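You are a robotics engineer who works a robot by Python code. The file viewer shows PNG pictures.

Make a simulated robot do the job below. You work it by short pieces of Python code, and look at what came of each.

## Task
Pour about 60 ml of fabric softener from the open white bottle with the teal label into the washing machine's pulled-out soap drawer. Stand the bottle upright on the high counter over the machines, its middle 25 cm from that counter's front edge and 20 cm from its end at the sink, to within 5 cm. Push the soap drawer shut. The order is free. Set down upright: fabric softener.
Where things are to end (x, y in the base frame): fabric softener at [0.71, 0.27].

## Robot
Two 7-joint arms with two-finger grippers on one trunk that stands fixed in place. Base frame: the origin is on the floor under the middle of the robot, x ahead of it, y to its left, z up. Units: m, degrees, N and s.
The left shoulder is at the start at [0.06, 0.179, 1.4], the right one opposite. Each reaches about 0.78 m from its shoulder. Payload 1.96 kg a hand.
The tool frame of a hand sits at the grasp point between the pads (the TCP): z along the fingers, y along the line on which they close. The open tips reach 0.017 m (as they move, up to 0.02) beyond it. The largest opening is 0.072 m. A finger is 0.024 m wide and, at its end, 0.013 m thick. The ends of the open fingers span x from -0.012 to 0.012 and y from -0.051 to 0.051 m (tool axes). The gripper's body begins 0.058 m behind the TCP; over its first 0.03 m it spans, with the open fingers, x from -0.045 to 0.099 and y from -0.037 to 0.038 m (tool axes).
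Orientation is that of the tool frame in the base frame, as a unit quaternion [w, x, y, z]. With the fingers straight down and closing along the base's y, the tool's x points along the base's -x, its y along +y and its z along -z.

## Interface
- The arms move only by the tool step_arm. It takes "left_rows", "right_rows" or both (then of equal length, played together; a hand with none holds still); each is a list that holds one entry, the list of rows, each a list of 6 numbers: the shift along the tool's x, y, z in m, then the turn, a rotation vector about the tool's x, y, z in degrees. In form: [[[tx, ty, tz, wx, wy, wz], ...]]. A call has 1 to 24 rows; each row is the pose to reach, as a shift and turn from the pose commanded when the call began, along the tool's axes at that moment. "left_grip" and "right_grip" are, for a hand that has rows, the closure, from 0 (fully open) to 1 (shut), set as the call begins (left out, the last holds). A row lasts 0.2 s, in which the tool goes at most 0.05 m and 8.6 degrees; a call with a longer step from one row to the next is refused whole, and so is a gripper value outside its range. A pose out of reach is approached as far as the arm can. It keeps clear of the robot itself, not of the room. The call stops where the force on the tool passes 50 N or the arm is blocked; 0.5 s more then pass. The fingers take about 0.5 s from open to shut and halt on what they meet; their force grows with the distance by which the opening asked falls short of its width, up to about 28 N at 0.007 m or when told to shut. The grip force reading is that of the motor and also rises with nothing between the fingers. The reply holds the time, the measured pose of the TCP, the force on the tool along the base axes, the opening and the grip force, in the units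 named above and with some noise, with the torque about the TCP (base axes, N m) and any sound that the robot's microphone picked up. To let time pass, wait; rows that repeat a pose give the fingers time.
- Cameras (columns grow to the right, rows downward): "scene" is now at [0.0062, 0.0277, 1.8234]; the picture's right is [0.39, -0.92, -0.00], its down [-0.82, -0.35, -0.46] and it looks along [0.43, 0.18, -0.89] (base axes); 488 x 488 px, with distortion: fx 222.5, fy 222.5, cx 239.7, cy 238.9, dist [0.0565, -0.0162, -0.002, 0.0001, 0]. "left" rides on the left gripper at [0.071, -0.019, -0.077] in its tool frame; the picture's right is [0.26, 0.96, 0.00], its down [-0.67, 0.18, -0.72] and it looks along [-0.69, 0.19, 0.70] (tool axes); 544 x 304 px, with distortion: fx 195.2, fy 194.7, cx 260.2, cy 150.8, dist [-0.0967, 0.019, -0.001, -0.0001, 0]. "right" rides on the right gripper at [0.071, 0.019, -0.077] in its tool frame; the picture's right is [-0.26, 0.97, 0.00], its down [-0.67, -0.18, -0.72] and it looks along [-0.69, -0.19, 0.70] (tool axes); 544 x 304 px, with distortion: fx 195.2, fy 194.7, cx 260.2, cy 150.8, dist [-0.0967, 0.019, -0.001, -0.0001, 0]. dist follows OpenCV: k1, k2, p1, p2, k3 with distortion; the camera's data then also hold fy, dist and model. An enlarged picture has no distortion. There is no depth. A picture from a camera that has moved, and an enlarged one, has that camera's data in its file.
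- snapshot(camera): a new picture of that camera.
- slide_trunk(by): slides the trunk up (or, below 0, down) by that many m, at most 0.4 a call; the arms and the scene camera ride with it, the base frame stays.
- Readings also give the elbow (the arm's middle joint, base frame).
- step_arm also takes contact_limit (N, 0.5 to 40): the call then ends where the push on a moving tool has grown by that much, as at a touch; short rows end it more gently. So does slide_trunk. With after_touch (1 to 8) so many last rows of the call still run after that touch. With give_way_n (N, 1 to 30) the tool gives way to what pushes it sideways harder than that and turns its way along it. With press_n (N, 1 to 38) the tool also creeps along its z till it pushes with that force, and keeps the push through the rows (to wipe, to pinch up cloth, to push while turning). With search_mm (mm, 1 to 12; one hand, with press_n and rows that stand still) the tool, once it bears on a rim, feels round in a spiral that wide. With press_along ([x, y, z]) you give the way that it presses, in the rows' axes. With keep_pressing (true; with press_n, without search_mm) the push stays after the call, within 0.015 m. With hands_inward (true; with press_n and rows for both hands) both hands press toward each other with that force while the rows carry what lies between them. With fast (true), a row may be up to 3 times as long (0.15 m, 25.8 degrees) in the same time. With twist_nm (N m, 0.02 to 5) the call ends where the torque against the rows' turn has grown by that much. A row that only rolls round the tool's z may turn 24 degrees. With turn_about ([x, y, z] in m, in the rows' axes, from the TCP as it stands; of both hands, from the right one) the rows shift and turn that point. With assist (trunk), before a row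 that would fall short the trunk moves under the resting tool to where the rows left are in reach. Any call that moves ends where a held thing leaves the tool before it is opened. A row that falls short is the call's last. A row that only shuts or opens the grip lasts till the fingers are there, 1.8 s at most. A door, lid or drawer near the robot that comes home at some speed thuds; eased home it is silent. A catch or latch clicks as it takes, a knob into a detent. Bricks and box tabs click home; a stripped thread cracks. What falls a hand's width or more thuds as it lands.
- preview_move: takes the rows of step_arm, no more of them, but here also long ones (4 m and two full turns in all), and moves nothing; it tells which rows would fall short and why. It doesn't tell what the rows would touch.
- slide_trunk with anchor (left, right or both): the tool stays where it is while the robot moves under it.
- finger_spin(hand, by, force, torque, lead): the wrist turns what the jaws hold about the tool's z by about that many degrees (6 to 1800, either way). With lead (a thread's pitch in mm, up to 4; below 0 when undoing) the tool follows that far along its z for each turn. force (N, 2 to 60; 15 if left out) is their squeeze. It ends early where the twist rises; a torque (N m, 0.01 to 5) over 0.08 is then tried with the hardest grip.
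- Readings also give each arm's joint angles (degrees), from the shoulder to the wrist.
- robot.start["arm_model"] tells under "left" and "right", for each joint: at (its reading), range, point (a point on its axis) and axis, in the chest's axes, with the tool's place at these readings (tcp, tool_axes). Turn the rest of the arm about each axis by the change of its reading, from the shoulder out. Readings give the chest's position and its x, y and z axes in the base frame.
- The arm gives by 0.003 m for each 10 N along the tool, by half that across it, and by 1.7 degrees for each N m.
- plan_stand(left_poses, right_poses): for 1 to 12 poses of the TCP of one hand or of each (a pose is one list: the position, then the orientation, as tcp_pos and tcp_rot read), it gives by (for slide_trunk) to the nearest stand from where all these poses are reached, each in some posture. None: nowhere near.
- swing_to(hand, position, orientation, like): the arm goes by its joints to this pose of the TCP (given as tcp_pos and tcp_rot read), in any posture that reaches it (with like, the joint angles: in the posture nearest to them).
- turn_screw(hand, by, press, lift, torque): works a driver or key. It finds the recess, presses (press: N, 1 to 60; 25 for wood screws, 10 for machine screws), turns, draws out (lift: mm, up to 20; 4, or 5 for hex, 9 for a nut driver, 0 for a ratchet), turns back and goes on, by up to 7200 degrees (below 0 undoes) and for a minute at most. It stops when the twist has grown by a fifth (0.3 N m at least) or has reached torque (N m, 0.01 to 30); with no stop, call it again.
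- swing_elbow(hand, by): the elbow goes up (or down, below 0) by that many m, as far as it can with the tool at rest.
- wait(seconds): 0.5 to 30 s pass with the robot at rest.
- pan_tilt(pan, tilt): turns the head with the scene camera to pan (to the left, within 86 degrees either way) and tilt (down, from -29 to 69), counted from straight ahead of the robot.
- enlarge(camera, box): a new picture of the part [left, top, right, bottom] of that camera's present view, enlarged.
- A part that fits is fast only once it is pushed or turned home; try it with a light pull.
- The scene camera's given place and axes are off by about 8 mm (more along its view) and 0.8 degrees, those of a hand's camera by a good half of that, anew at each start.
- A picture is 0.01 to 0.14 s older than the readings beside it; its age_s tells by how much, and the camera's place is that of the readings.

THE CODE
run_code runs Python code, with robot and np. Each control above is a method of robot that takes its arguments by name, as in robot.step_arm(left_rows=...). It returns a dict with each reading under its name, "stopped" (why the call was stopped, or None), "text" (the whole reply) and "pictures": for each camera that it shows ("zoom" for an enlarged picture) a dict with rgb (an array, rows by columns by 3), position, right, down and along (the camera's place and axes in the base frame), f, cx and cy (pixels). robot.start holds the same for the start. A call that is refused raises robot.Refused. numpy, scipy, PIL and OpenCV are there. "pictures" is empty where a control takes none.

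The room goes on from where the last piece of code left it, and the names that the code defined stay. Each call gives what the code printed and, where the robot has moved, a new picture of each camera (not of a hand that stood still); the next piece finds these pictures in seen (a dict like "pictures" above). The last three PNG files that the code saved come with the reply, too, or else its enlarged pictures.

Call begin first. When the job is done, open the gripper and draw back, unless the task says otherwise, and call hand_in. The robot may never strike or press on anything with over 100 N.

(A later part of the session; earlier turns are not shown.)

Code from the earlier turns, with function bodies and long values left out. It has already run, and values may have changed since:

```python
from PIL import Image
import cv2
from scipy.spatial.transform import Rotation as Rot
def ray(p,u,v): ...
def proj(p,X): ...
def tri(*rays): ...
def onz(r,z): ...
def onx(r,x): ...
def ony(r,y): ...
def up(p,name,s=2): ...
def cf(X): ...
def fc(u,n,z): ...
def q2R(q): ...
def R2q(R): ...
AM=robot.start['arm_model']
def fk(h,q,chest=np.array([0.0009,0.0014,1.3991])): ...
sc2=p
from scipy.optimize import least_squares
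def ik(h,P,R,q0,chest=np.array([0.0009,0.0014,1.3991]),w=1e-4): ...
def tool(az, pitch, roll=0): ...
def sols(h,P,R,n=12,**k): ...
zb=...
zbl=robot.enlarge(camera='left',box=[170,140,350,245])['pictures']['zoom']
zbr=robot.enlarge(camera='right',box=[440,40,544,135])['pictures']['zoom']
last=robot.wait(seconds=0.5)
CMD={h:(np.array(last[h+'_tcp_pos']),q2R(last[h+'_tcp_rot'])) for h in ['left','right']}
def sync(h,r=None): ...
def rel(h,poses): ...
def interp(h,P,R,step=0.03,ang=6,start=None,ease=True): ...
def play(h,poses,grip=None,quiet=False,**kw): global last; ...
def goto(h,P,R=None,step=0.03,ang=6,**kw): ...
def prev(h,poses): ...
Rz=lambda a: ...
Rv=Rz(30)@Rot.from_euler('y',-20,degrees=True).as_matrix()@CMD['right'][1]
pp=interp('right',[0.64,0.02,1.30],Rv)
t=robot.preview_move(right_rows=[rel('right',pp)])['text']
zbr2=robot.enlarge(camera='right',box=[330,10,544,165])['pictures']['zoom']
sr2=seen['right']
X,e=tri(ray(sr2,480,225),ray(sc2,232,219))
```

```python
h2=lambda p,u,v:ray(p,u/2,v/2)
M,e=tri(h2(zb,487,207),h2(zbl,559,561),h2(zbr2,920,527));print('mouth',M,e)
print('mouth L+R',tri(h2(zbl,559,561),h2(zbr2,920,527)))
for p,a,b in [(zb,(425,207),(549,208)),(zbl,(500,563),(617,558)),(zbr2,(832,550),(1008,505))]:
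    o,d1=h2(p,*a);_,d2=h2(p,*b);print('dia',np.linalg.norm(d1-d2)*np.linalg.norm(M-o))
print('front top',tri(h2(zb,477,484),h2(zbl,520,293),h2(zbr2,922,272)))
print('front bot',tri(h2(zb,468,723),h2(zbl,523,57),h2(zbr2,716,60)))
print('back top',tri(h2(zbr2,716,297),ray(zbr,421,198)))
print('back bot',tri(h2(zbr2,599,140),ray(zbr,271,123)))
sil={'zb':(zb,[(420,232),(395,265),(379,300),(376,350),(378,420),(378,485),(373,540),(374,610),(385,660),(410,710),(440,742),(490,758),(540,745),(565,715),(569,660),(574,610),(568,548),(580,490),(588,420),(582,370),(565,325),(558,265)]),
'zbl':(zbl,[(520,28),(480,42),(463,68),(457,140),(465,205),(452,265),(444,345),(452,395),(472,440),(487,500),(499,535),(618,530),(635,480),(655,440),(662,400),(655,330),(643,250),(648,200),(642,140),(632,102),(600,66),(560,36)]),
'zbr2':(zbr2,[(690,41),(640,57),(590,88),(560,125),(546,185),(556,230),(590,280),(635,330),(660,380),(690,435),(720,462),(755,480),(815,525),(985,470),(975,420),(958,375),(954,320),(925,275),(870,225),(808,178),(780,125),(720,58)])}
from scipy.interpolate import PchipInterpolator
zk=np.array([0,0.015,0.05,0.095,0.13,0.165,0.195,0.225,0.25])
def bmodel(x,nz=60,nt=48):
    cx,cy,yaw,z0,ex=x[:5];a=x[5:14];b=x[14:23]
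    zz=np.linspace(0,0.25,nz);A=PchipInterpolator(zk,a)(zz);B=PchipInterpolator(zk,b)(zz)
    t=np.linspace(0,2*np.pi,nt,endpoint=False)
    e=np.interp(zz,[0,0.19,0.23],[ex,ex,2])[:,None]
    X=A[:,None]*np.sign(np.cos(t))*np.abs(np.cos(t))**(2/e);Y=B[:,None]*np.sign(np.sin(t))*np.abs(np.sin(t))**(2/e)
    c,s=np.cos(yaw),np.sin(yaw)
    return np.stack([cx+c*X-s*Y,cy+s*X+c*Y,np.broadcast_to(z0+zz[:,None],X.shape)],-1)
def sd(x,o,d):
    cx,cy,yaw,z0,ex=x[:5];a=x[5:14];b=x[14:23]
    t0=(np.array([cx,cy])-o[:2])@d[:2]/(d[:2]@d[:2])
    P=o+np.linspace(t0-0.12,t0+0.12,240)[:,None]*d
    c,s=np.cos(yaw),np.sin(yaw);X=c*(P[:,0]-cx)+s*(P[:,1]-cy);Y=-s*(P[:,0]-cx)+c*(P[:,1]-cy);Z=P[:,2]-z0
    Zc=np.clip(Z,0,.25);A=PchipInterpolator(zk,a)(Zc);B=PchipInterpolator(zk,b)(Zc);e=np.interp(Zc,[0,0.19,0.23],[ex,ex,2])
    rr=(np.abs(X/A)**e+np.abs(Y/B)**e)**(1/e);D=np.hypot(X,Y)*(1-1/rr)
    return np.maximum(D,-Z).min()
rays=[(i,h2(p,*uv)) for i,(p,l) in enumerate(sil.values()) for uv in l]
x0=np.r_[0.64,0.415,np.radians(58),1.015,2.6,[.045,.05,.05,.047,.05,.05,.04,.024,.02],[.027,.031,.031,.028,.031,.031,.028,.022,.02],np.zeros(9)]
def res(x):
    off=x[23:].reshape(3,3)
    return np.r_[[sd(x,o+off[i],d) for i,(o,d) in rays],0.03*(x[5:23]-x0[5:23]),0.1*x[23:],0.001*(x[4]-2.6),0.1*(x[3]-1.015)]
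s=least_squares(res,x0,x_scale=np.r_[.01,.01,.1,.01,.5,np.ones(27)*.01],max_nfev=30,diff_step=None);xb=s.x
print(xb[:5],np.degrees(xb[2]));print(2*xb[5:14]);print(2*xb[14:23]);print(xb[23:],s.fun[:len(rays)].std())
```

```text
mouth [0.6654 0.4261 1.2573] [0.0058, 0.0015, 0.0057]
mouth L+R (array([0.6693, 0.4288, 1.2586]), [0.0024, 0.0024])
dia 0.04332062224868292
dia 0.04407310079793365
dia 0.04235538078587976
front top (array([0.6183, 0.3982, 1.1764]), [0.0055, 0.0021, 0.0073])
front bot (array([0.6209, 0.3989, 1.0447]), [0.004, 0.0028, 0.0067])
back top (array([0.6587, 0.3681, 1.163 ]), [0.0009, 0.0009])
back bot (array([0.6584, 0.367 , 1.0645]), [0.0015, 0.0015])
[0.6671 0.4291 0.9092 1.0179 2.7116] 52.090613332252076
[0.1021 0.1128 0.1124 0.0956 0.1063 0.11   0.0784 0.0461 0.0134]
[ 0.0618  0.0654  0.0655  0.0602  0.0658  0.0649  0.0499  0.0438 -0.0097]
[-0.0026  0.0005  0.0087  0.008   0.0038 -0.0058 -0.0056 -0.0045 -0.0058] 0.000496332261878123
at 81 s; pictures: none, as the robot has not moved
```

```python
LIP=np.array([0.145,0.0215,0.008])
def pourpose(az,roll,lip):
    R=tool(az,0,roll);l=LIP*np.array([1,np.sign(roll) or 1,1]);return lip-R@l,R
for ch in [1.4,1.25]:
    chest=np.array([0.0009,0.0014,ch])
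    for az,roll in [(45,80),(30,80),(45,-80)]:
        P,R=pourpose(az,roll,fc(0.13,-0.08,1.01))
        print('chest',ch,'az',az,'roll',roll,P,'wrist',P-0.188*R[:,2])
        for q in sorted(sols('left',P,R,n=10,chest=chest),key=lambda q:q[0]):print('   ',q.round(),fk('left',q,chest)[2][3].round(2))
chest=np.array([0.0009,0.0014,1.25])
print('grasp')
for q in sorted(sols('left',np.array([0.662,0.423,1.113]),tool(52,0),n=16,chest=chest),key=lambda q:q[0]):print('   ',q.round(),fk('left',q,chest)[2][3].round(2))
```

```text
chest 1.4 az 45 roll 80 [0.3121 0.1875 1.006 ] wrist [0.1791 0.0545 1.006 ]
    [-129.  127.  -29.   99. -164.  -46.   65.] [-0.05  0.01  1.22]
    [-90. 110. -20.  99. -45.  55. -74.] [ 0.07 -0.06  1.28]
    [-90. 110. -20.  99. -45.  55. -73.] [ 0.07 -0.06  1.28]
    [-62. 103.  -8.  99. 105. -76. 120.] [ 0.18 -0.04  1.31]
    [ -16.  106.   15.   99.   63. -115.  116.] [0.3  0.1  1.29]
    [ -16.  106.   15.   99.   63. -115.  116.] [0.3  0.1  1.29]
    [  83.  144.   23.   99.  -63. -115.   37.] [0.09 0.31 1.16]
    [  88.  145.   21.   99.  -67. -112.   35.] [0.08 0.31 1.16]
    [  98.  147.   17.   99.  -73. -107.   34.] [0.05 0.3  1.16]
chest 1.4 az 30 roll 80 [0.3412 0.2124 1.006 ] wrist [0.1783 0.1184 1.006 ]
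    [-108.  123.  -22.  103.  -45.   41.  -64.] [ 0.01 -0.02  1.23]
    [-78. 113. -17. 103. 102. -63. 131.] [ 0.12 -0.05  1.27]
    [-63. 109. -13. 103.  90. -76. 132.] [ 0.18 -0.03  1.28]
    [-36. 105.  -3. 103.  68. -98. 128.] [0.26 0.03 1.3 ]
    [ -33.  105.   -2.  103.   65. -101.  127.] [0.27 0.04 1.3 ]
    [104. 137.  17. 103. -78. -88.  37.] [0.03 0.34 1.18]
    [118. 140.  13. 103. -86. -80.  36.] [-0.    0.31  1.17]
chest 1.4 az 45 roll -80 [ 0.5193 -0.0198  1.006 ] wrist [ 0.3864 -0.1527  1.006 ]
chest 1.25 az 45 roll 80 [0.3121 0.1875 1.006 ] wrist [0.1791 0.0545 1.006 ]
    [-99.  85. -29. 133. 129. -45. 106.] [ 0.03 -0.09  1.24]
    [-96.  84. -27. 133. 125. -47. 109.] [ 0.05 -0.09  1.25]
    [-76.  75. -17. 133. 108. -64. 119.] [ 0.13 -0.08  1.29]
    [-67.  73. -12. 133. 102. -72. 121.] [ 0.17 -0.06  1.3 ]
    [ -29.   72.   10.  133.   82. -104.  123.] [0.29 0.04 1.3 ]
    [ -16.   75.   17.  133.   74. -115.  120.] [0.31 0.09 1.29]
    [ -16.   75.   17.  133.   74. -115.  120.] [0.31 0.09 1.29]
    [ -16.   75.   17.  133.   74. -115.  120.] [0.31 0.09 1.29]
chest 1.25 az 30 roll 80 [0.3412 0.2124 1.006 ] wrist [0.1783 0.1184 1.006 ]
    [-129.  111.  -29.  137.  148.  -17.  104.] [-0.08 -0.02  1.12]
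    [-53.  77. -12. 137.  75. -86. 136.] [ 0.23 -0.03  1.28]
    [ -30.   74.   -1.  137.   63. -105.  128.] [0.29 0.05 1.29]
    [ -21.   75.    3.  137.   57. -111.  124.] [0.31 0.08 1.29]
    [ -15.   75.    6.  137.   53. -115.  122.] [0.32 0.1  1.29]
    [  74.  111.   29.  137.  -53. -115.   29.] [0.14 0.41 1.13]
chest 1.25 az 45 roll -80 [ 0.5193 -0.0198  1.006 ] wrist [ 0.3864 -0.1527  1.006 ]
    [ -75.  146. -131.   66. -115.  -77.  170.] [0.13 0.02 1.04]
    [ -44.   82.    2.   66.   88.  -92. -132.] [ 0.25 -0.01  1.25]
    [ -44.   82.    2.   66.   88.  -92. -132.] [ 0.25 -0.01  1.25]
    [ -32.   84.   20.   66.   70. -102. -134.] [0.28 0.02 1.24]
    [ -18.  148.  135.   66.  -68. -103.  170.] [0.21 0.11 1.04]
grasp
    [-28. 103. -81.  71. -50.  14. -30.] [0.31 0.09 1.19]
    [-27.  97. -73.  71. -68.  19. -20.] [0.31 0.09 1.21]
    [-22.  86. -59.  71. -88.  29. -15.] [0.32 0.1  1.25]
    [-19.  82. -52.  71. -95.  33. -15.] [0.32 0.12 1.27]
    [   4.   68.  -11.   71. -124.   55.  -26.] [0.32 0.2  1.32]
    [   4.   68.  -11.   71. -124.   55.  -26.] [0.32 0.2  1.32]
    [ 30.  72.  30.  71.  30. -70. 136.] [0.3  0.3  1.31]
    [  33.  139.  144.   71.  124.   55. -108.] [0.24 0.27 1.06]
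    [ 43. 132. 125.  71. -46. -62.  78.] [0.23 0.3  1.08]
    [ 48. 125. 111.  71. -37. -67.  84.] [0.24 0.33 1.11]
at 81 s; pictures: none, as the robot has not moved
```

```python
LIP=np.array([0.145,0,0.008+0.0215])
def pourpose(az,tilt,lip):
    R=tool(az,tilt,0);return lip-R@LIP,R
def track(h,poses,q,chest):
    rg=np.array(AM[h]['range']);mid=rg.mean(1);half=(rg[:,1]-rg[:,0])/2;out=[]
    for P,R in poses:
        for it in range(25):
            p,Rr,pts,ax=fk(h,q,chest)
            J=np.vstack([np.cross(ax,p-pts).T,0.2*ax.T])
            e=np.r_[P-p,0.2*Rot.from_matrix(R@Rr.T).as_rotvec()]
            Jp=J.T@np.linalg.inv(J@J.T+1e-5*np.eye(6))
            g=-np.sign(q-mid)*np.clip((np.abs(q-mid)-(half-35))/35,0,2)**2*0.03*(it<15)
            q=np.clip(q+np.degrees(Jp@e+(np.eye(7)-Jp@J)@g),rg[:,0],rg[:,1])
        out.append((q.copy(),np.linalg.norm(e),np.min(half-np.abs(q-mid)),pts[3]))
    return out
G=(np.array([0.661,0.422,1.113]),tool(52,0))
def chain(keys):
    o=[];ix=[]
    for a,b in zip(keys[:-1],keys[1:]):
        o+=interp('left',b[0],b[1],0.03,8,start=a,ease=False);ix.append(len(o)-1)
    return o,ix
keys=[G,(G[0]+[0,0,0.05],G[1]),(np.array([0.5,0.25,1.17]),tool(10,10)),pourpose(-40,30,fc(0.13,-0.08,1.22)),pourpose(-40,50,fc(0.13,-0.08,1.06)),pourpose(-40,95,fc(0.13,-0.08,1.0))]
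path,ix=chain(keys)
for ch in [1.25,1.33]:
  chest=np.array([0.0009,0.0014,ch])
  print('pour sols',[q.round().tolist() for q in sols('left',*pourpose(-40,70,fc(0.13,-0.08,1.02)),n=8,chest=chest)])
  for q0 in [[-22,86,-59,71,-88,29,-15],[4,68,-11,71,-124,55,-26],[30,72,30,71,30,-70,136],[48,125,111,71,-37,-67,84],[50,95,70,71,-5,-75,110]]:
    o=track('left',path,np.array(q0,float),chest)
    print(ch,q0,'maxerr',round(max(a[1] for a in o),4),'margin',round(min(a[2] for a in o),1))
    for i in ix: print('    ',o[i][0].round(),o[i][3].round(2),round(o[i][1],3))
```

```text
pour sols []
1.25 [-22, 86, -59, 71, -88, 29, -15] maxerr 0.3414 margin 0.0
     [-25.  80. -62.  76. -90.  25. -16.] [0.32 0.09 1.28] 0.0
     [ -55.   46.  -63.  141. -164.   55.   41.] [0.2  0.03 1.43] 0.07
     [-129.  124.    9.  147. -122.   55.  123.] [-0.07  0.03  1.06] 0.301
     [-129.  133.   -0.  147. -148.   55.  116.] [-0.05  0.04  1.04] 0.237
     [-129.  155.  -25.  147. -164.   55.  143.] [0.02 0.1  0.99] 0.341
1.25 [4, 68, -11, 71, -124, 55, -26] maxerr 0.4432 margin 0.0
     [  -3.   61.  -21.   76. -118.   49.  -26.] [0.31 0.18 1.35] 0.0
     [ -38.   30.  -46.  141. -164.   55.   22.] [0.2  0.1  1.47] 0.07
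     [ -50.   50.  -59.  147. -164.   55.   68.] [0.22 0.06 1.43] 0.384
     [-129.  133.   -0.  147. -148.   55.  116.] [-0.05  0.04  1.04] 0.237
     [-129.  155.  -25.  147. -164.   55.  143.] [0.02 0.1  0.99] 0.341
1.25 [30, 72, 30, 71, 30, -70, 136] maxerr 0.112 margin 0.0
     [ 32.  65.  32.  76.  33. -69. 133.] [0.29 0.3  1.34] 0.0
     [ 57.  32.  49. 140.   1. -62. 155.] [0.17 0.3  1.47] 0.0
     [113.  58.  76. 147. -72.  -5. 163.] [-0.    0.41  1.39] 0.112
     [ 68.  47.  37. 147. -40. -21. 136.] [0.16 0.37 1.42] 0.035
     [ 16.  17.  18. 140. -17.  29. 157.] [0.17 0.2  1.5 ] 0.0
1.25 [48, 125, 111, 71, -37, -67, 84] maxerr 0.1121 margin 0.0
     [ 49. 122. 113.  76. -33. -69.  78.] [0.24 0.34 1.12] 0.0
     [ 92. 128.  85. 140.  -1. -62.  54.] [0.08 0.39 1.08] 0.0
     [115.  66.  76. 147.  62.  -3.  26.] [-0.02  0.42  1.35] 0.112
     [101.  79.  56. 147.  47. -26.  25.] [0.03 0.45 1.28] 0.035
     [ 71.  55.  76. 140. 107. -61.  19.] [0.16 0.38 1.4 ] 0.0
1.25 [50, 95, 70, 71, -5, -75, 110] maxerr 0.1123 margin 0.0
     [ 51.  90.  75.  76.   0. -77. 105.] [0.25 0.37 1.24] 0.0
     [ 85.  79.  77. 140.   0. -63. 104.] [0.12 0.44 1.3 ] 0.0
     [114.  63.  76. 147.  -8.  -1.  97.] [-0.01  0.42  1.37] 0.112
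     [ 83.  57.  47. 147.  -6. -15.  94.] [0.11 0.41 1.38] 0.035
     [-16.  16. -14. 140.   2.  28. 141.] [0.16 0.16 1.5 ] 0.0
pour sols [[10.0, 47.0, -2.0, 142.0, -40.0, -27.0, 167.0], [82.0, 80.0, 49.0, 142.0, 49.0, -40.0, 33.0], [48.0, 54.0, 28.0, 142.0, 10.0, -19.0, 99.0], [79.0, 76.0, 48.0, 142.0, 48.0, -37.0, 38.0], [-25.0, 55.0, -30.0, 142.0, -50.0, -46.0, -163.0], [28.0, 48.0, 12.0, 142.0, -24.0, -21.0, 143.0], [59.0, 60.0, 36.0, 142.0, 28.0, -22.0, 74.0]]
1.33 [-22, 86, -59, 71, -88, 29, -15] maxerr 0.3474 margin 0.0
     [-21.  91. -58.  68. -85.  31. -15.] [0.32 0.11 1.31] 0.0
     [ -71.  103.  -66.  135. -161.   55.   88.] [ 0.17 -0.06  1.26] 0.011
     [-129.  131.    4.  147. -124.   55.  115.] [-0.06  0.04  1.13] 0.24
     [-129.  134.   -4.  147. -148.   55.  108.] [-0.05  0.05  1.12] 0.218
     [-129.  154.  -26.  147. -164.   55.  135.] [0.01 0.1  1.07] 0.347
1.33 [4, 68, -11, 71, -124, 55, -26] maxerr 0.3474 margin 0.0
     [  -3.   75.  -23.   68. -116.   51.  -21.] [0.33 0.18 1.37] 0.0
     [ -70.  101.  -66.  135. -161.   55.   86.] [ 0.18 -0.06  1.27] 0.014
     [-129.  131.    4.  147. -124.   55.  115.] [-0.06  0.04  1.13] 0.24
     [-129.  134.   -4.  147. -148.   55.  108.] [-0.05  0.05  1.12] 0.218
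     [-129.  154.  -26.  147. -164.   55.  135.] [0.01 0.1  1.07] 0.347
1.33 [30, 72, 30, 71, 30, -70, 136] maxerr 0.0287 margin 0.0
     [ 29.  77.  29.  68.  28. -71. 138.] [0.3  0.29 1.36] 0.0
     [ 49.  51.  37. 135.  -7. -74. 152.] [0.22 0.34 1.48] 0.0
     [ 66.  47.  32. 147. -65. -41. 156.] [0.17 0.37 1.49] 0.029
     [ 50.  63.  19. 139. -43. -34. 136.] [0.23 0.37 1.43] 0.0
     [ -8.  35.  -6. 136.   1.  13. 142.] [0.24 0.16 1.53] 0.0
1.33 [48, 125, 111, 71, -37, -67, 84] maxerr 0.031 margin 0.0
     [ 47. 126. 109.  68. -40. -66.  89.] [0.23 0.32 1.18] 0.0
     [ 98. 124.  68. 135. -18. -54.  69.] [0.06 0.4  1.17] 0.0
     [104.  81.  53. 147.   1. -10.  65.] [0.02 0.45 1.35] 0.031
     [ 86.  82.  38. 139.   4. -21.  63.] [0.1  0.45 1.34] 0.0
     [ 21.  37.  22. 136. 126. -20.  10.] [0.24 0.23 1.53] 0.0
1.33 [50, 95, 70, 71, -5, -75, 110] maxerr 0.0307 margin 0.0
     [ 47.  98.  69.  68.  -6. -75. 113.] [0.26 0.35 1.28] 0.0
     [ 78.  83.  61. 135. -16. -66. 113.] [0.14 0.44 1.34] 0.0
     [ 96.  71.  50. 147. -45. -14. 118.] [0.06 0.44 1.4 ] 0.031
     [ 68.  70.  30. 139. -30. -25. 111.] [0.17 0.42 1.39] 0.0
     [-18.  36. -15. 136.  25.  14. 121.] [0.24 0.13 1.53] 0.0
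at 81 s; pictures: none, as the robot has not moved
```

```python
def jpath(h,q0,q1,chest=np.array([0.0009,0.0014,1.3991])):
    for t in np.linspace(0,1,9):
        p,R,pts,_=fk(h,np.array(q0)*(1-t)+np.array(q1)*t,chest);print('  ',p.round(2),cf(p).round(2),'wrist',pts[5].round(2),'elbow',pts[3].round(2))
PR=np.array([0.42,-0.15,1.22]);RR=tool(65,10)
for q in sols('right',PR,RR,n=10):print(q.round(),fk('right',q)[2][3].round(2))
print(last['right_joint angles'])
PL=np.array([0.52,0.25,1.2]);RL=tool(52,0)
qL,e=ik('left',PL,RL,np.array([70,80,60,120,-10,-80,115.]));print(qL,e)
jpath('left',last['left_joint angles'],qL)
```

```text
[ 97. 105.  69. 121. 152. -36. -92.] [ 0.06 -0.44  1.32]
[ 83.  77.  55. 121.  32.  37.  40.] [ 0.12 -0.44  1.44]
[101. 114.  72. 121. -43.  41.  99.] [ 0.05 -0.42  1.28]
[11.5, 71.9, 74.8, 55.7, 108.8, -68.4, -167.6]
[  36.4226   85.5682   50.8906  106.2333   14.588  -115.      133.634 ] 3.0874199606468646e-07
   [0.32 0.33 1.33] [-0.11  0.02  1.33] wrist [0.32 0.33 1.52] elbow [0.08 0.19 1.67]
   [0.4  0.33 1.29] [-0.06  0.07  1.29] wrist [0.36 0.32 1.47] elbow [0.13 0.21 1.66]
   [0.47 0.31 1.25] [0.01 0.11 1.25] wrist [0.39 0.29 1.42] elbow [0.17 0.23 1.64]
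   [0.52 0.28 1.22] [0.06 0.13 1.22] wrist [0.4  0.27 1.37] elbow [0.21 0.25 1.61]
   [0.56 0.26 1.21] [0.11 0.14 1.21] wrist [0.41 0.24 1.32] elbow [0.24 0.27 1.58]
   [0.58 0.24 1.2 ] [0.14 0.14 1.2 ] wrist [0.41 0.2  1.27] elbow [0.27 0.29 1.54]
   [0.58 0.23 1.2 ] [0.15 0.14 1.2 ] wrist [0.41 0.17 1.24] elbow [0.28 0.3  1.49]
   [0.56 0.24 1.2 ] [0.12 0.13 1.2 ] wrist [0.41 0.13 1.21] elbow [0.29 0.31 1.45]
   [0.52 0.25 1.2 ] [0.09 0.1  1.2 ] wrist [0.4 0.1 1.2] elbow [0.29 0.32 1.4 ]
at 81 s; pictures: none, as the robot has not moved
```

```python
S=sorted(sols('right',PR,RR,n=40),key=lambda q:q[0])
for q in S:print(q.round(),fk('right',q)[2][3].round(2))
q0=np.array(last['right_joint angles'])
qR=min(S,key=lambda q:np.abs(q-q0).max());print(qR);jpath('right',q0,qR)
```

```text
[ -18.   64.  -44.  121.  -66. -115. -163.] [ 0.31 -0.12  1.5 ]
[ -18.   64.  -44.  121.  -66. -115. -163.] [ 0.31 -0.12  1.5 ]
[ -12.   59.  -37.  121.  -72. -108. -166.] [ 0.3  -0.15  1.52]
[ -11.   59.  -37.  121.  -72. -108. -166.] [ 0.3  -0.15  1.52]
[  -3.   54.  -29.  121.  -78. -101. -168.] [ 0.3  -0.18  1.53]
[  23.   48.   -3.  121.  -92.  -83. -169.] [ 0.26 -0.27  1.55]
[  46.   51.   19.  121. -103.  -67. -167.] [ 0.23 -0.33  1.55]
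[ 62.  57.  35. 121.  65.  55.  18.] [ 0.19 -0.38  1.52]
[ 62.  58.  35. 121.  65.  55.  18.] [ 0.19 -0.38  1.52]
[ 62.  58.  35. 121.  65.  55.  18.] [ 0.19 -0.38  1.52]
[ 65.  59.  38. 121.  62.  53.  19.] [ 0.18 -0.39  1.51]
[  66.   60.   39.  121. -119.  -52. -160.] [ 0.18 -0.4   1.51]
[  70.   63.   43.  121. -123.  -48. -158.] [ 0.17 -0.41  1.5 ]
[ 73.  66.  46. 121.  52.  45.  25.] [ 0.16 -0.42  1.49]
[ 75.  68.  48. 121.  49.  44.  27.] [ 0.15 -0.42  1.48]
[  75.   68.   48.  121. -132.  -43. -152.] [ 0.15 -0.42  1.48]
[ 76.  68.  48. 121.  48.  43.  28.] [ 0.15 -0.42  1.48]
[  76.   69.   49.  121. -133.  -43. -151.] [ 0.15 -0.42  1.48]
[  79.   72.   51.  121. -138.  -40. -148.] [ 0.14 -0.43  1.46]
[  80.   73.   52.  121. -141.  -39. -146.] [ 0.13 -0.43  1.46]
[ 89.  87.  61. 121.   9.  33.  58.] [ 0.09 -0.45  1.4 ]
[ 90.  89.  62. 121.   6.  33.  60.] [ 0.09 -0.45  1.39]
[ 99. 109.  70. 121. 146. -38. -87.] [ 0.05 -0.43  1.3 ]
[106. 129.  76. 121. 119. -51. -69.] [ 0.04 -0.38  1.22]
[ 98.8168 108.5802  70.0631 121.243  145.5121 -37.5791 -87.3309]
   [0.63 0.02 1.3 ] [0.33 0.02 1.3 ] wrist [ 0.58 -0.01  1.48] elbow [ 0.32 -0.2   1.48]
   [ 0.62 -0.04  1.24] [ 0.36 -0.03  1.24] wrist [ 0.58 -0.08  1.42] elbow [ 0.32 -0.25  1.45]
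   [ 0.59 -0.08  1.2 ] [ 0.37 -0.08  1.2 ] wrist [ 0.57 -0.14  1.37] elbow [ 0.3  -0.3   1.43]
   [ 0.56 -0.11  1.16] [ 0.37 -0.13  1.16] wrist [ 0.54 -0.2   1.33] elbow [ 0.28 -0.34  1.41]
   [ 0.52 -0.13  1.15] [ 0.35 -0.17  1.15] wrist [ 0.51 -0.25  1.29] elbow [ 0.24 -0.38  1.39]
   [ 0.49 -0.14  1.14] [ 0.34 -0.2   1.14] wrist [ 0.47 -0.28  1.27] elbow [ 0.2  -0.41  1.37]
   [ 0.46 -0.14  1.16] [ 0.32 -0.22  1.16] wrist [ 0.42 -0.3   1.25] elbow [ 0.15 -0.43  1.34]
   [ 0.44 -0.15  1.18] [ 0.31 -0.24  1.18] wrist [ 0.38 -0.31  1.25] elbow [ 0.1  -0.44  1.32]
   [ 0.42 -0.15  1.22] [ 0.3  -0.25  1.22] wrist [ 0.34 -0.32  1.25] elbow [ 0.05 -0.43  1.3 ]
at 81 s; pictures: none, as the robot has not moved
```

```python
def swing(h,P,R,like):
    global last
    r=robot.swing_to(hand=h,position=[float(v) for v in P],orientation=R2q(R),like=[float(v) for v in like]);last=r
    CMD[h]=(np.array(P,float),R.copy())
    print(r['text'])
    if r['stopped']: sync(h,r)
    return r
r=swing('right',PR,RR,[85,80,57,121,22,36,48])
if not r['stopped']:
    qL,e=ik('left',PL,RL,np.array([85,110,70,106,-30,-85,100.]));print(qL,e)
    jpath('left',last['left_joint angles'],qL)
```

```text
t: 85.0
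left_tcp_pos: [0.3254, 0.3291, 1.3325]
left_tcp_rot: [0.001, 0.001, 1.0, 0.001]
left_contact_force: [0.4, 0.0, 0.0]
left_wrist_torque: [-0.04, 0.0, 0.0]
left_finger_gap: 0.0718
left_finger_force: 0.0
left_joint angles: [25.1, -1.3, -4.6, 126.3, -0.1, 54.9, -29.6]
left_elbow: [0.0847, 0.1917, 1.6724]
right_tcp_pos: [0.4197, -0.1508, 1.2209]
right_tcp_rot: [-0.344, 0.646, 0.412, 0.542]
right_contact_force: [0.5, -1.0, -0.7]
right_wrist_torque: [0.02, 0.0, 0.03]
right_finger_gap: 0.072
right_finger_force: 0.1
right_joint angles: [85.6, 80.6, 57.5, 121.8, 24.2, 34.7, 45.3]
right_elbow: [0.1101, -0.4457, 1.4265]
trunk travel left (down, up): [-0.945, 0.045]
chest position: [0.0012, -0.0023, 1.4002]
chest axes: [[1.0, 0.0, -0.001], [0.0, 1.0, 0.0004], [0.001, -0.0004, 1.0]]
head pan, tilt: [35.0, 35.0]
[  56.109   122.4777   73.1322  106.2358  -34.1527 -108.579    95.1132] 7.629521941556818e-08
   [0.32 0.33 1.33] [-0.11  0.02  1.33] wrist [0.32 0.33 1.52] elbow [0.08 0.19 1.67]
   [0.39 0.33 1.26] [-0.07  0.07  1.26] wrist [0.36 0.32 1.44] elbow [0.15 0.22 1.65]
   [0.44 0.3  1.19] [-0.    0.08  1.19] wrist [0.39 0.29 1.37] elbow [0.2  0.26 1.62]
   [0.49 0.23 1.13] [0.07 0.07 1.13] wrist [0.39 0.26 1.3 ] elbow [0.24 0.3  1.57]
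   [0.52 0.17 1.12] [0.15 0.05 1.12] wrist [0.39 0.22 1.24] elbow [0.26 0.33 1.51]
   [0.55 0.12 1.14] [0.2  0.04 1.14] wrist [0.38 0.17 1.21] elbow [0.27 0.35 1.44]
   [0.57 0.13 1.18] [0.21 0.05 1.18] wrist [0.38 0.13 1.19] elbow [0.26 0.36 1.37]
   [0.57 0.18 1.21] [0.17 0.09 1.21] wrist [0.39 0.11 1.19] elbow [0.24 0.36 1.31]
   [0.52 0.25 1.2 ] [0.09 0.1  1.2 ] wrist [0.4 0.1 1.2] elbow [0.21 0.35 1.25]
at 85 s; pictures: scene, right
```

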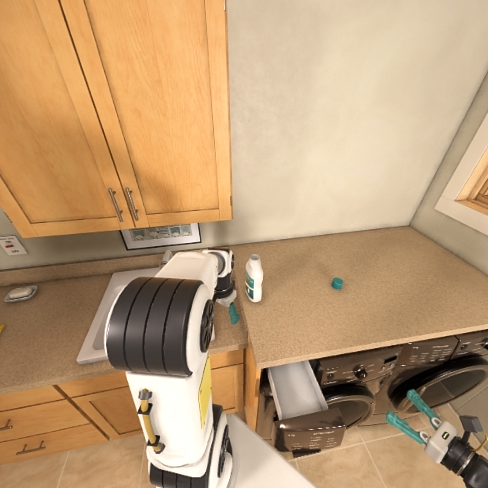

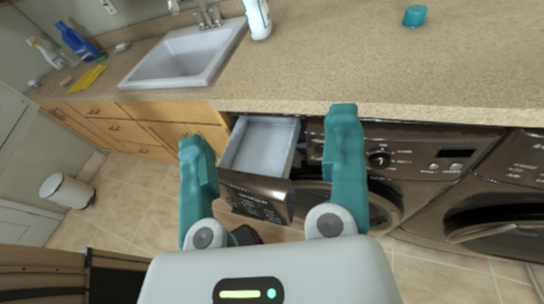

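```python
zd0=robot.enlarge(camera='right',box=[200,100,330,200])['pictures']['zoom']
PL=np.array([0.53,0.26,1.23]);RL=tool(42,0)
qL,e=ik('left',PL,RL,np.array([65,95,65,106,-10,-90,110.]));print(qL,e)
jpath('left',last['left_joint angles'],qL)
r=swing('left',PL,RL,qL)
```

```text
[  56.1096   98.8286   64.1474  114.4977  -14.306  -104.8555  109.8534] 1.9592170222679783e-08
   [0.32 0.33 1.33] [-0.11  0.02  1.33] wrist [0.32 0.33 1.52] elbow [0.08 0.19 1.67]
   [0.38 0.33 1.27] [-0.07  0.06  1.27] wrist [0.36 0.32 1.46] elbow [0.13 0.22 1.66]
   [0.44 0.31 1.21] [-0.02  0.09  1.21] wrist [0.38 0.3  1.39] elbow [0.18 0.25 1.63]
   [0.48 0.27 1.17] [0.04 0.09 1.17] wrist [0.38 0.28 1.33] elbow [0.21 0.28 1.6 ]
   [0.52 0.23 1.15] [0.1  0.09 1.15] wrist [0.38 0.25 1.28] elbow [0.24 0.31 1.56]
   [0.55 0.2  1.16] [0.14 0.08 1.16] wrist [0.38 0.21 1.25] elbow [0.25 0.34 1.51]
   [0.56 0.19 1.19] [0.16 0.09 1.19] wrist [0.38 0.18 1.23] elbow [0.25 0.36 1.45]
   [0.56 0.21 1.21] [0.14 0.11 1.21] wrist [0.38 0.15 1.22] elbow [0.25 0.38 1.4 ]
   [0.53 0.26 1.23] [0.09 0.12 1.23] wrist [0.39 0.13 1.23] elbow [0.23 0.38 1.34]
t: 89.1
left_tcp_pos: [0.5305, 0.2586, 1.2304]
left_tcp_rot: [-0.252, 0.661, 0.251, 0.661]
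left_contact_force: [0.4, -0.3, 0.0]
left_wrist_torque: [0.01, 0.02, 0.0]
left_finger_gap: 0.0718
left_finger_force: 0.1
left_joint angles: [56.6, 97.0, 64.3, 116.2, -13.1, -105.3, 110.1]
left_elbow: [0.2333, 0.3815, 1.3482]
right_tcp_pos: [0.4198, -0.1512, 1.2208]
right_tcp_rot: [-0.344, 0.646, 0.411, 0.543]
right_contact_force: [0.0, -0.5, -0.3]
right_wrist_torque: [0.0, 0.0, -0.01]
right_finger_gap: 0.072
right_finger_force: 0.1
right_joint angles: [86.1, 79.6, 58.4, 122.7, 24.7, 34.5, 45.8]
right_elbow: [0.1094, -0.4429, 1.4248]
trunk travel left (down, up): [-0.945, 0.045]
chest position: [0.0019, 0.0004, 1.3926]
chest axes: [[1.0, 0.0, -0.0016], [0.0, 1.0, 0.0003], [0.0016, -0.0003, 1.0]]
head pan, tilt: [35.0, 35.0]
at 89 s; pictures: scene, left, 047_zoom.png
```

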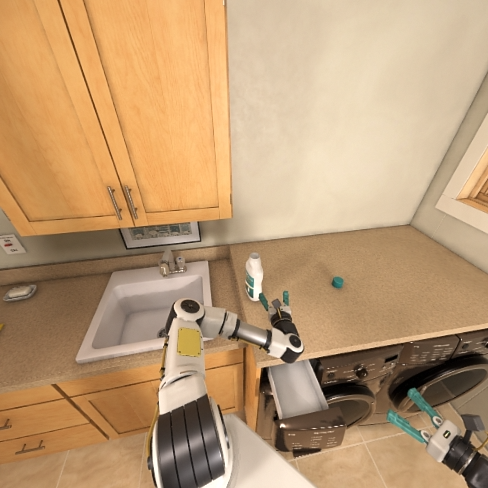

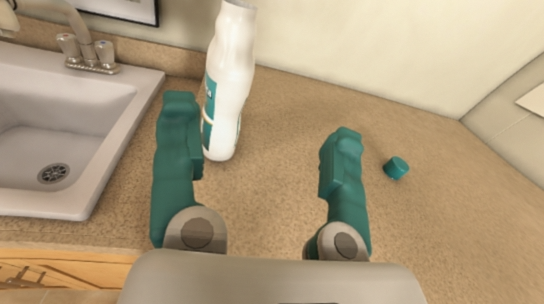

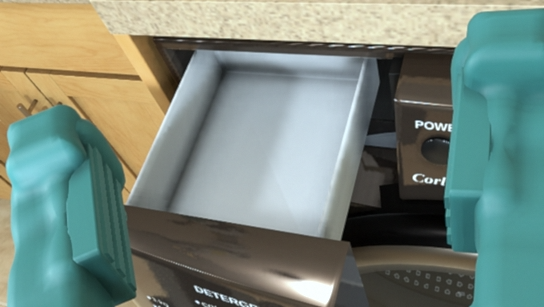

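```python
zl3=robot.enlarge(camera='left',box=[120,0,340,170])['pictures']['zoom']
def trunk(by,anchor=None,**k):
    global last
    c0=last['chest position'][2]
    r=robot.slide_trunk(by=by,**({'anchor':anchor} if anchor else {}),**k);last=r
    for h in ['left','right']: sync(h,r)
    print(r['stopped'],r['chest position'],r['left_tcp_pos'],r['right_tcp_pos'],r['left_joint angles'])
    return r
trunk(-0.08)
B=np.array([0.667,0.429,0]);az=52;A=tool(az,0)[:,2]
pp=interp('left',B-0.12*A+[0,0,1.14],tool(az,0))
prev('left',pp)
r=play('left',pp)
zl4=robot.enlarge(camera='left',box=[130,0,400,200])['pictures']['zoom']
```

```text
None [0.0018, -0.0007, 1.315] [0.5306, 0.2588, 1.1511] [0.4192, -0.1498, 1.1403] [56.7, 97.2, 64.3, 116.3, -13.3, -105.2, 110.0]
every row is in reach
left t 92.0 pos [0.5905, 0.3365, 1.1387] err [-0.0026  0.0021 -0.0013] [-0.1  0.1  0.3] F [-0.2, 0.2, 0.7] T [0.0, -0.03, 0.02] gap 0.0718 0.0 q [52.9, 99.8, 68.5, 94.1, -9.3, -97.1, 110.7] elbow [0.2463, 0.3727, 1.2543] chest 1.315
at 92 s; pictures: scene, right, left, 050_zoom.png, 054_zoom.png
```

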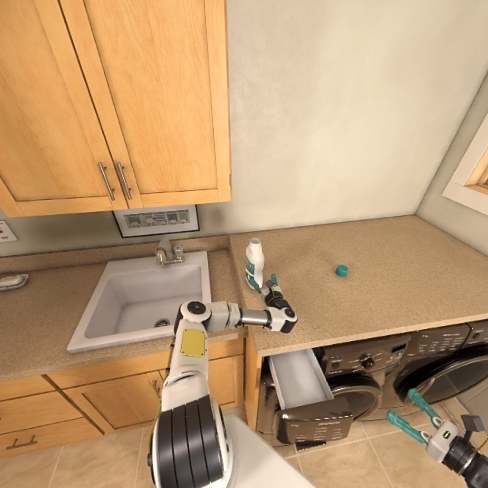

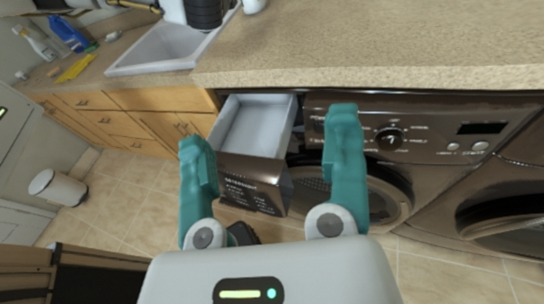

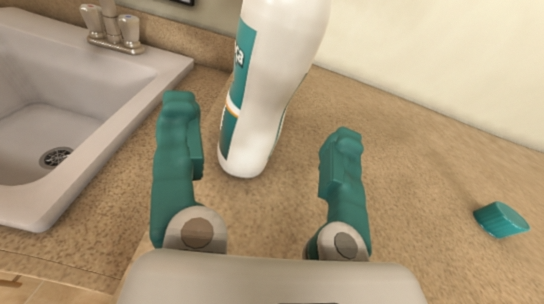

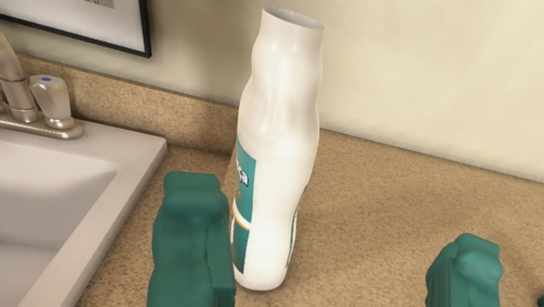

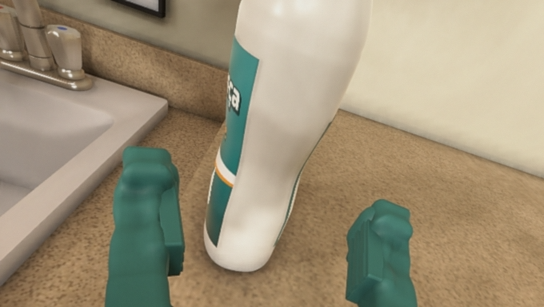

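```python
xb[13]=xb[22]=0.0215
def overlay(p,x,name,extra=None,s=2):
    im=cv2.resize(p['rgb'],None,fx=s,fy=s,interpolation=cv2.INTER_CUBIC).copy()
    if x is not None:
        Mm=bmodel(x,nz=26)[:25]
        for ring in Mm[::2]:
            uv=(proj(p,ring)+.5)*s-.5
            for a in uv: cv2.circle(im,(int(round(a[0])),int(round(a[1]))),1,(255,0,0),-1)
    if extra is not None:
        for a in (proj(p,extra)+.5)*s-.5: cv2.circle(im,(int(round(a[0])),int(round(a[1]))),3,(255,255,0),-1)
    Image.fromarray(im).save(name)
P=np.array(last['left_tcp_pos']);R=q2R(last['left_tcp_rot'])
tips=np.array([P+R@np.array([x,y,0.017]) for x in(-.012,.012) for y in(-.049,-.036,.036,.049)])
overlay(zl4,xb,'a.png',tips);overlay(zl3,xb,'b.png');up(zl4,'c.png')
```

```text
at 92 s; pictures: a.png, b.png, c.png
```

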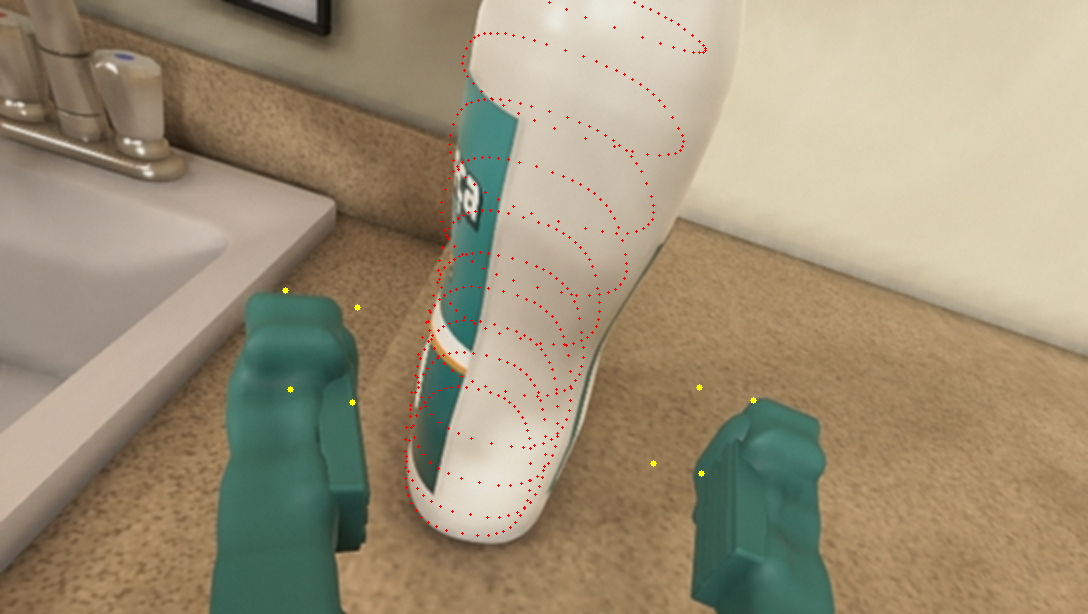

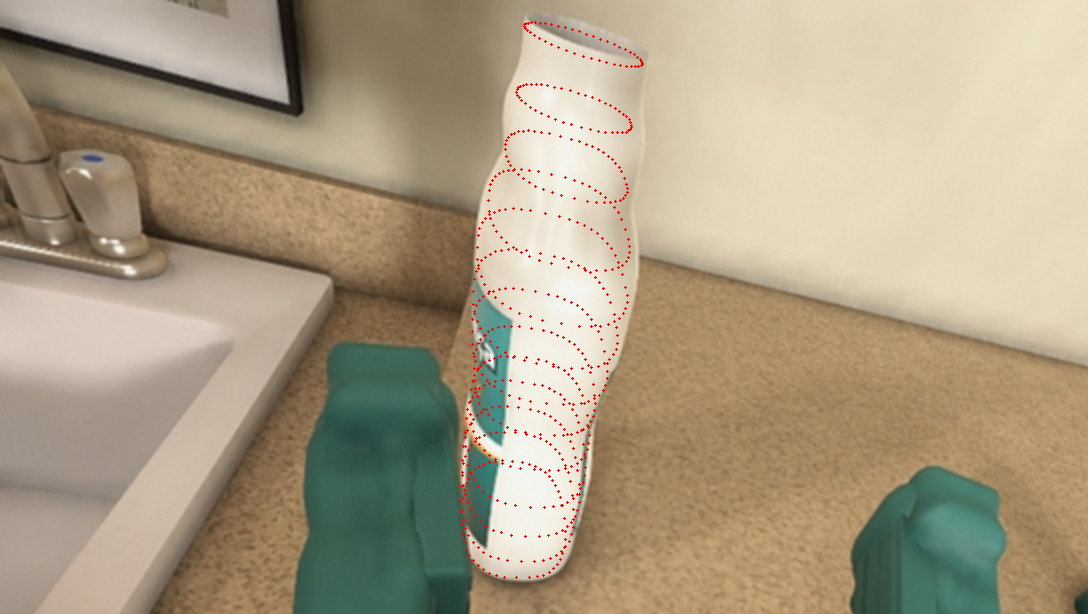

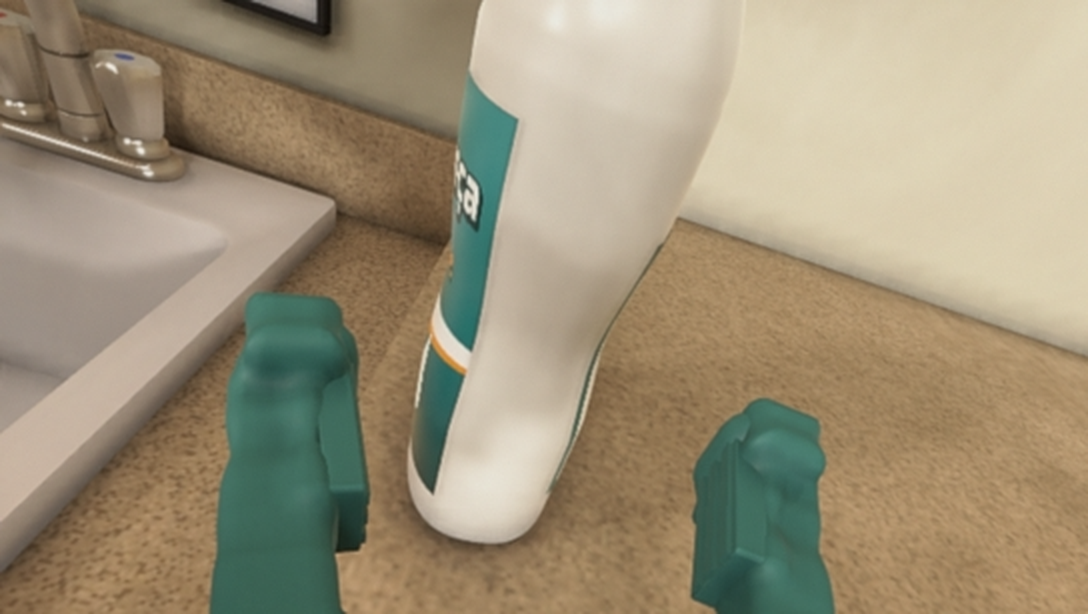

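```python
sil['zl4']=(zl4,[(481,5),(470,70),(459,130),(452,200),(447,270),(433,315),(417,390),(408,460),(412,505),(440,533),(480,543),(520,538),(540,512),(551,495),(575,445),(594,385),(603,345),(630,295),(665,242),(692,185),(720,115),(737,55),(745,5)])
sil['zl3']=(zl3,[(523,25),(519,65),(506,100),(502,150),(485,185),(476,240),(474,290),(472,380),(465,430),(461,500),(480,570),(520,581),(560,572),(577,535),(591,470),(594,415),(612,372),(631,320),(638,260),(634,205),(644,150),(645,100),(648,58)])
rays=[(i,h2(p,*uv)) for i,(p,l) in enumerate(sil.values()) for uv in l]
x0=np.r_[xb[:23],np.zeros(15)];x0[13]=x0[22]=0.0215
wo=np.repeat([0.05,0.15,0.1,2,0.6],3)
def res(x):
    off=x[23:].reshape(-1,3)
    return np.r_[[sd(x,o+off[i],d) for i,(o,d) in rays],0.05*(x[5:23]-x0[5:23]),wo*x[23:],0.001*(x[4]-2.6),0.05*(x[3]-1.015)]
s=least_squares(res,x0,x_scale=np.r_[.01,.01,.1,.01,.5,np.ones(33)*.01],max_nfev=20);xb=s.x
print(xb[:5],np.degrees(xb[2]));print(2*xb[5:14]);print(2*xb[14:23]);print(xb[23:].reshape(-1,3),s.fun[:len(rays)].std())
overlay(zl4,xb,'a.png',tips)
```

```text
[0.6643 0.4205 0.91   1.0255 2.7531] 52.1378996615071
[0.1046 0.1128 0.1117 0.0966 0.1058 0.11   0.078  0.0425 0.0146]
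[0.0635 0.0657 0.0666 0.0591 0.0663 0.0652 0.0506 0.0466 0.0365]
[[-0.0107 -0.0112  0.0219]
 [ 0.0031 -0.0053  0.0027]
 [-0.0092 -0.0157  0.0027]
 [-0.0002  0.0002 -0.    ]
 [ 0.0021 -0.0017 -0.0002]] 0.0005851195681214965
at 92 s; pictures: a.png
```

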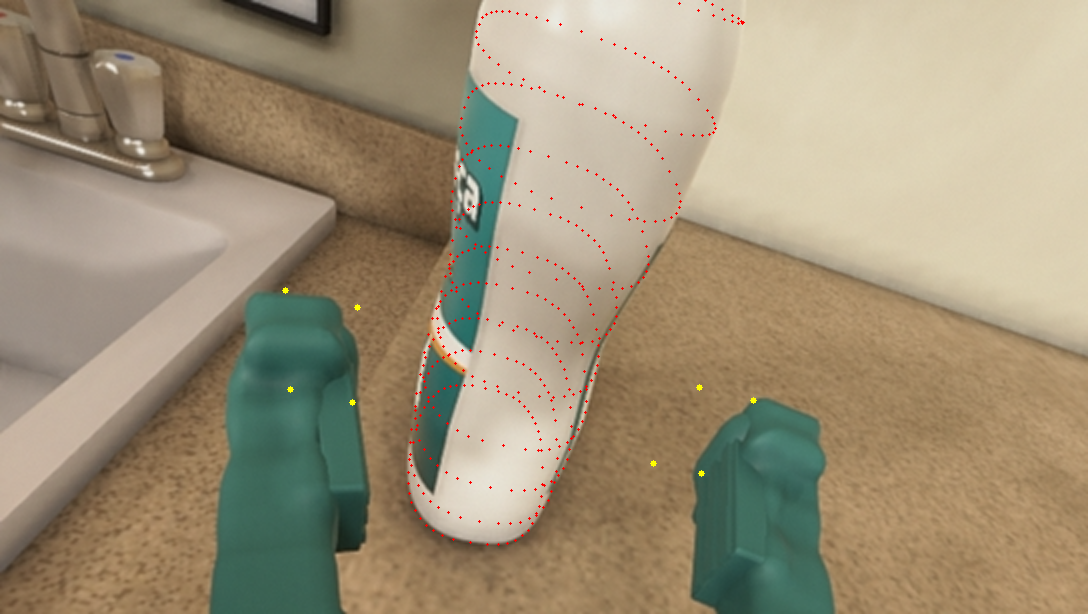

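```python
def msync(h,n=4):
    global last
    Ps=[];Qs=[]
    for i in range(n):
        r=robot.wait(seconds=0.5);Ps.append(r[h+'_tcp_pos']);Qs.append(q2R(r[h+'_tcp_rot']))
    last=r
    return np.mean(Ps,0),Rot.from_matrix(np.array(Qs)).mean().as_matrix()
CMD['left']=msync('left');print(CMD['left'][0])
B=np.array([0.6643,0.4205,0])
goto('left',B-0.11*A+[0,0,1.12],tool(52,0))
r=robot.wait(seconds=20);F0=np.array(r['left_mean force']);print('base',F0,r['left_tcp_pos'])
goto('left',B-0.06*A+[0,0,1.12],tool(52,0),step=0.01,contact_limit=3)
zl5=robot.enlarge(camera='left',box=[110,40,430,240])['pictures']['zoom']
P=np.array(last['left_tcp_pos']);R=q2R(last['left_tcp_rot'])
tips=np.array([P+R@np.array([x,y,0.017]) for x in(-.012,.012) for y in(-.049,-.036,.036,.049)])
overlay(zl5,xb,'a.png',tips)
```

```text
[0.5904 0.3361 1.1386]
left t 94.7 pos [0.5971, 0.3333, 1.12] err [ 0.0005 -0.0005  0.    ] [ 0.2 -0.3  0.3] F [-0.7, -0.4, 0.3] T [0.01, -0.01, -0.02] gap 0.0718 0.1 q [50.7, 101.8, 67.3, 90.1, -10.6, -96.3, 112.5] elbow [0.2485, 0.3615, 1.2472] chest 1.3146
base [-0.01  0.02  0.03] [0.5972, 0.3332, 1.12]
left t 117.4 pos [0.6292, 0.3735, 1.1189] err [ 0.0018  0.0003 -0.0011] [ 0.  -0.3  0.4] F [0.3, -0.4, 0.4] T [0.0, 0.01, 0.01] gap 0.0718 0.0 q [49.0, 101.5, 68.3, 78.9, -9.7, -86.5, 113.5] elbow [0.2537, 0.3544, 1.245] chest 1.3146
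at 117 s; pictures: scene, left, a.png
```

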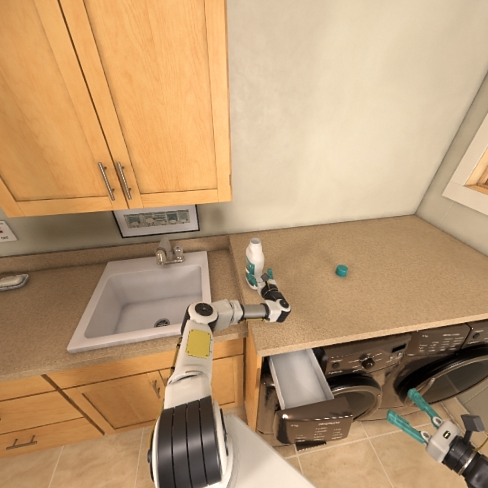

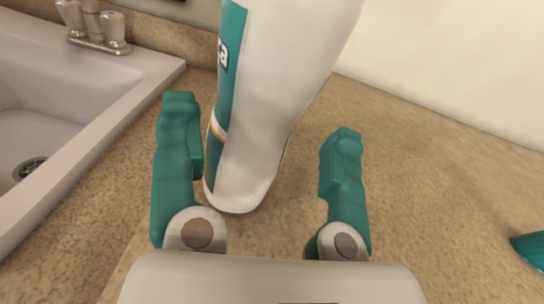

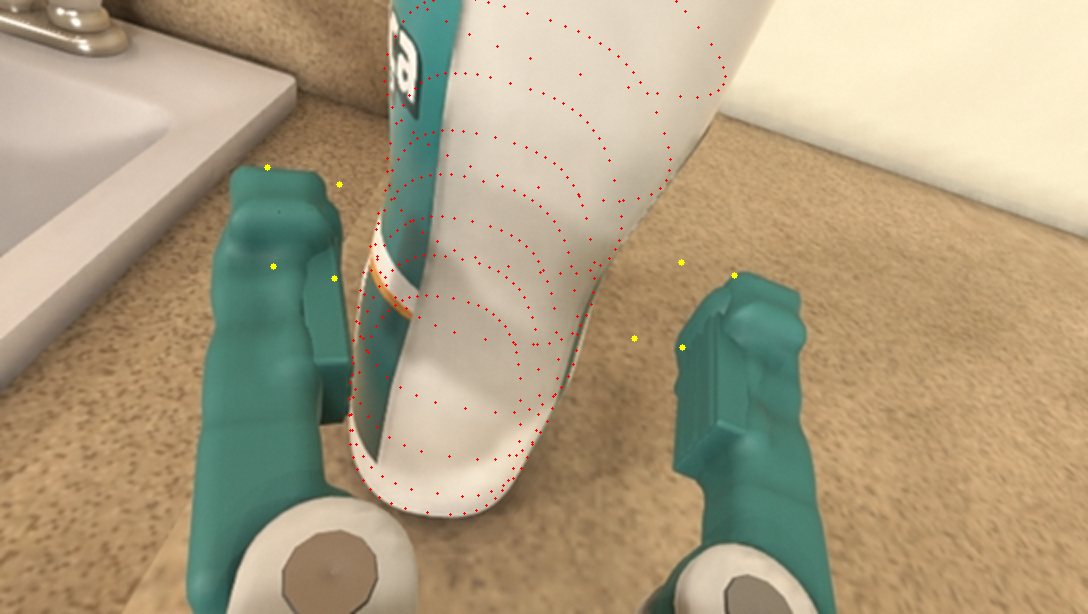

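```python
Y=tool(52,0)[:,1]
goto('left',B-0.06*A-0.002*Y+[0,0,1.121],tool(52,0),step=0.01)
r=goto('left',B-0.010*A-0.002*Y+[0,0,1.121],tool(52,0),step=0.006,contact_limit=2)
zz=robot.enlarge(camera='scene',box=[225,230,305,310])['pictures']['zoom']
```

```text
left t 117.9 pos [0.6271, 0.3726, 1.1206] err [ 0.0013 -0.0019 -0.0004] [ 0.1 -0.1  0.3] F [0.2, 0.1, 0.3] T [-0.01, -0.03, 0.01] gap 0.0718 0.0 q [49.5, 101.4, 68.2, 79.8, -9.7, -86.8, 113.4] elbow [0.2553, 0.3552, 1.2499] chest 1.3146
left t 120.9 pos [0.6583, 0.4131, 1.1196] err [ 0.0017 -0.0008 -0.0014] [ 0.  -0.3  0.3] F [0.4, 0.2, 0.1] T [-0.02, -0.04, -0.01] gap 0.0718 0.1 q [46.4, 101.5, 69.1, 66.7, -9.0, -76.7, 114.6] elbow [0.2639, 0.3479, 1.2479] chest 1.3146
at 121 s; pictures: scene, left, 067_zoom.png
```

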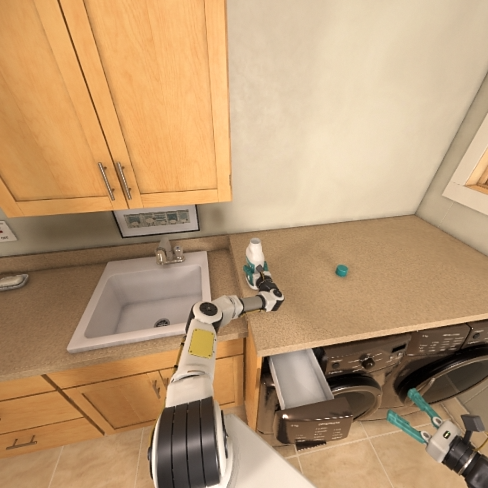

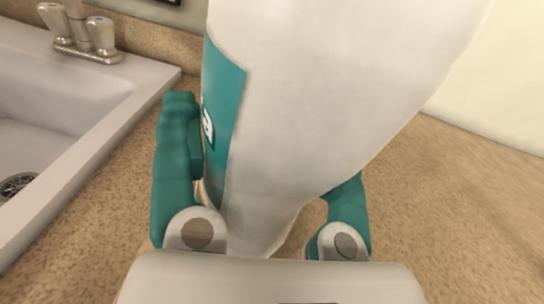

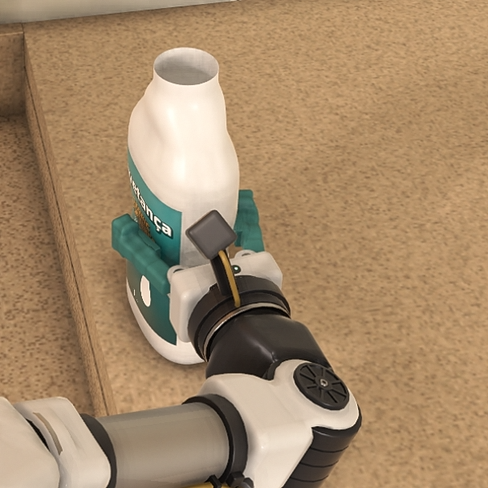

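```python
r=goto('left',B-0.005*A-0.002*Y+[0,0,1.121],tool(52,0),step=0.003,contact_limit=2)
r=play('left',[CMD['left']]*3,grip=0.15)
r=play('left',[CMD['left']]*5,grip=1.0)
r=robot.wait(seconds=2);print(r['left_mean force'],r['left_wrist_torque'],r['left_finger_gap'],r['left_finger_force'])
zz=robot.enlarge(camera='scene',box=[225,230,305,310])['pictures']['zoom']
```

```text
left t 121.8 pos [0.6607, 0.4163, 1.1208] err [ 0.0011 -0.0015 -0.0002] [ 0.1 -0.2  0.4] F [-1.2, 0.3, 0.6] T [-0.02, 0.03, 0.03] gap 0.0718 0.1 q [45.6, 101.6, 69.2, 65.0, -8.9, -75.8, 114.7] elbow [0.2631, 0.3416, 1.2472] chest 1.3134
left t 123.1 pos [0.661, 0.416, 1.1208] err [ 0.0014 -0.0018 -0.0002] [ 0.1 -0.3 -0.2] F [0.6, -0.8, 0.6] T [-0.18, -0.15, 0.01] gap 0.0666 16.6 q [46.1, 101.5, 69.0, 65.7, -9.1, -75.5, 114.9] elbow [0.2655, 0.3471, 1.245] chest 1.3138
left t 124.3 pos [0.6608, 0.4163, 1.1207] err [ 0.0012 -0.0015 -0.0003] [-0.  -0.4 -0.2] F [0.5, -0.2, 0.8] T [-0.08, -0.12, 0.01] gap 0.0666 27.4 q [46.1, 101.5, 69.0, 65.7, -9.2, -75.5, 115.1] elbow [0.2655, 0.3471, 1.245] chest 1.3138
[0.0, -0.04, 0.02] [-0.06, -0.07, 0.0] 0.0666 26.8
at 126 s; pictures: scene, left, 073_zoom.png
```

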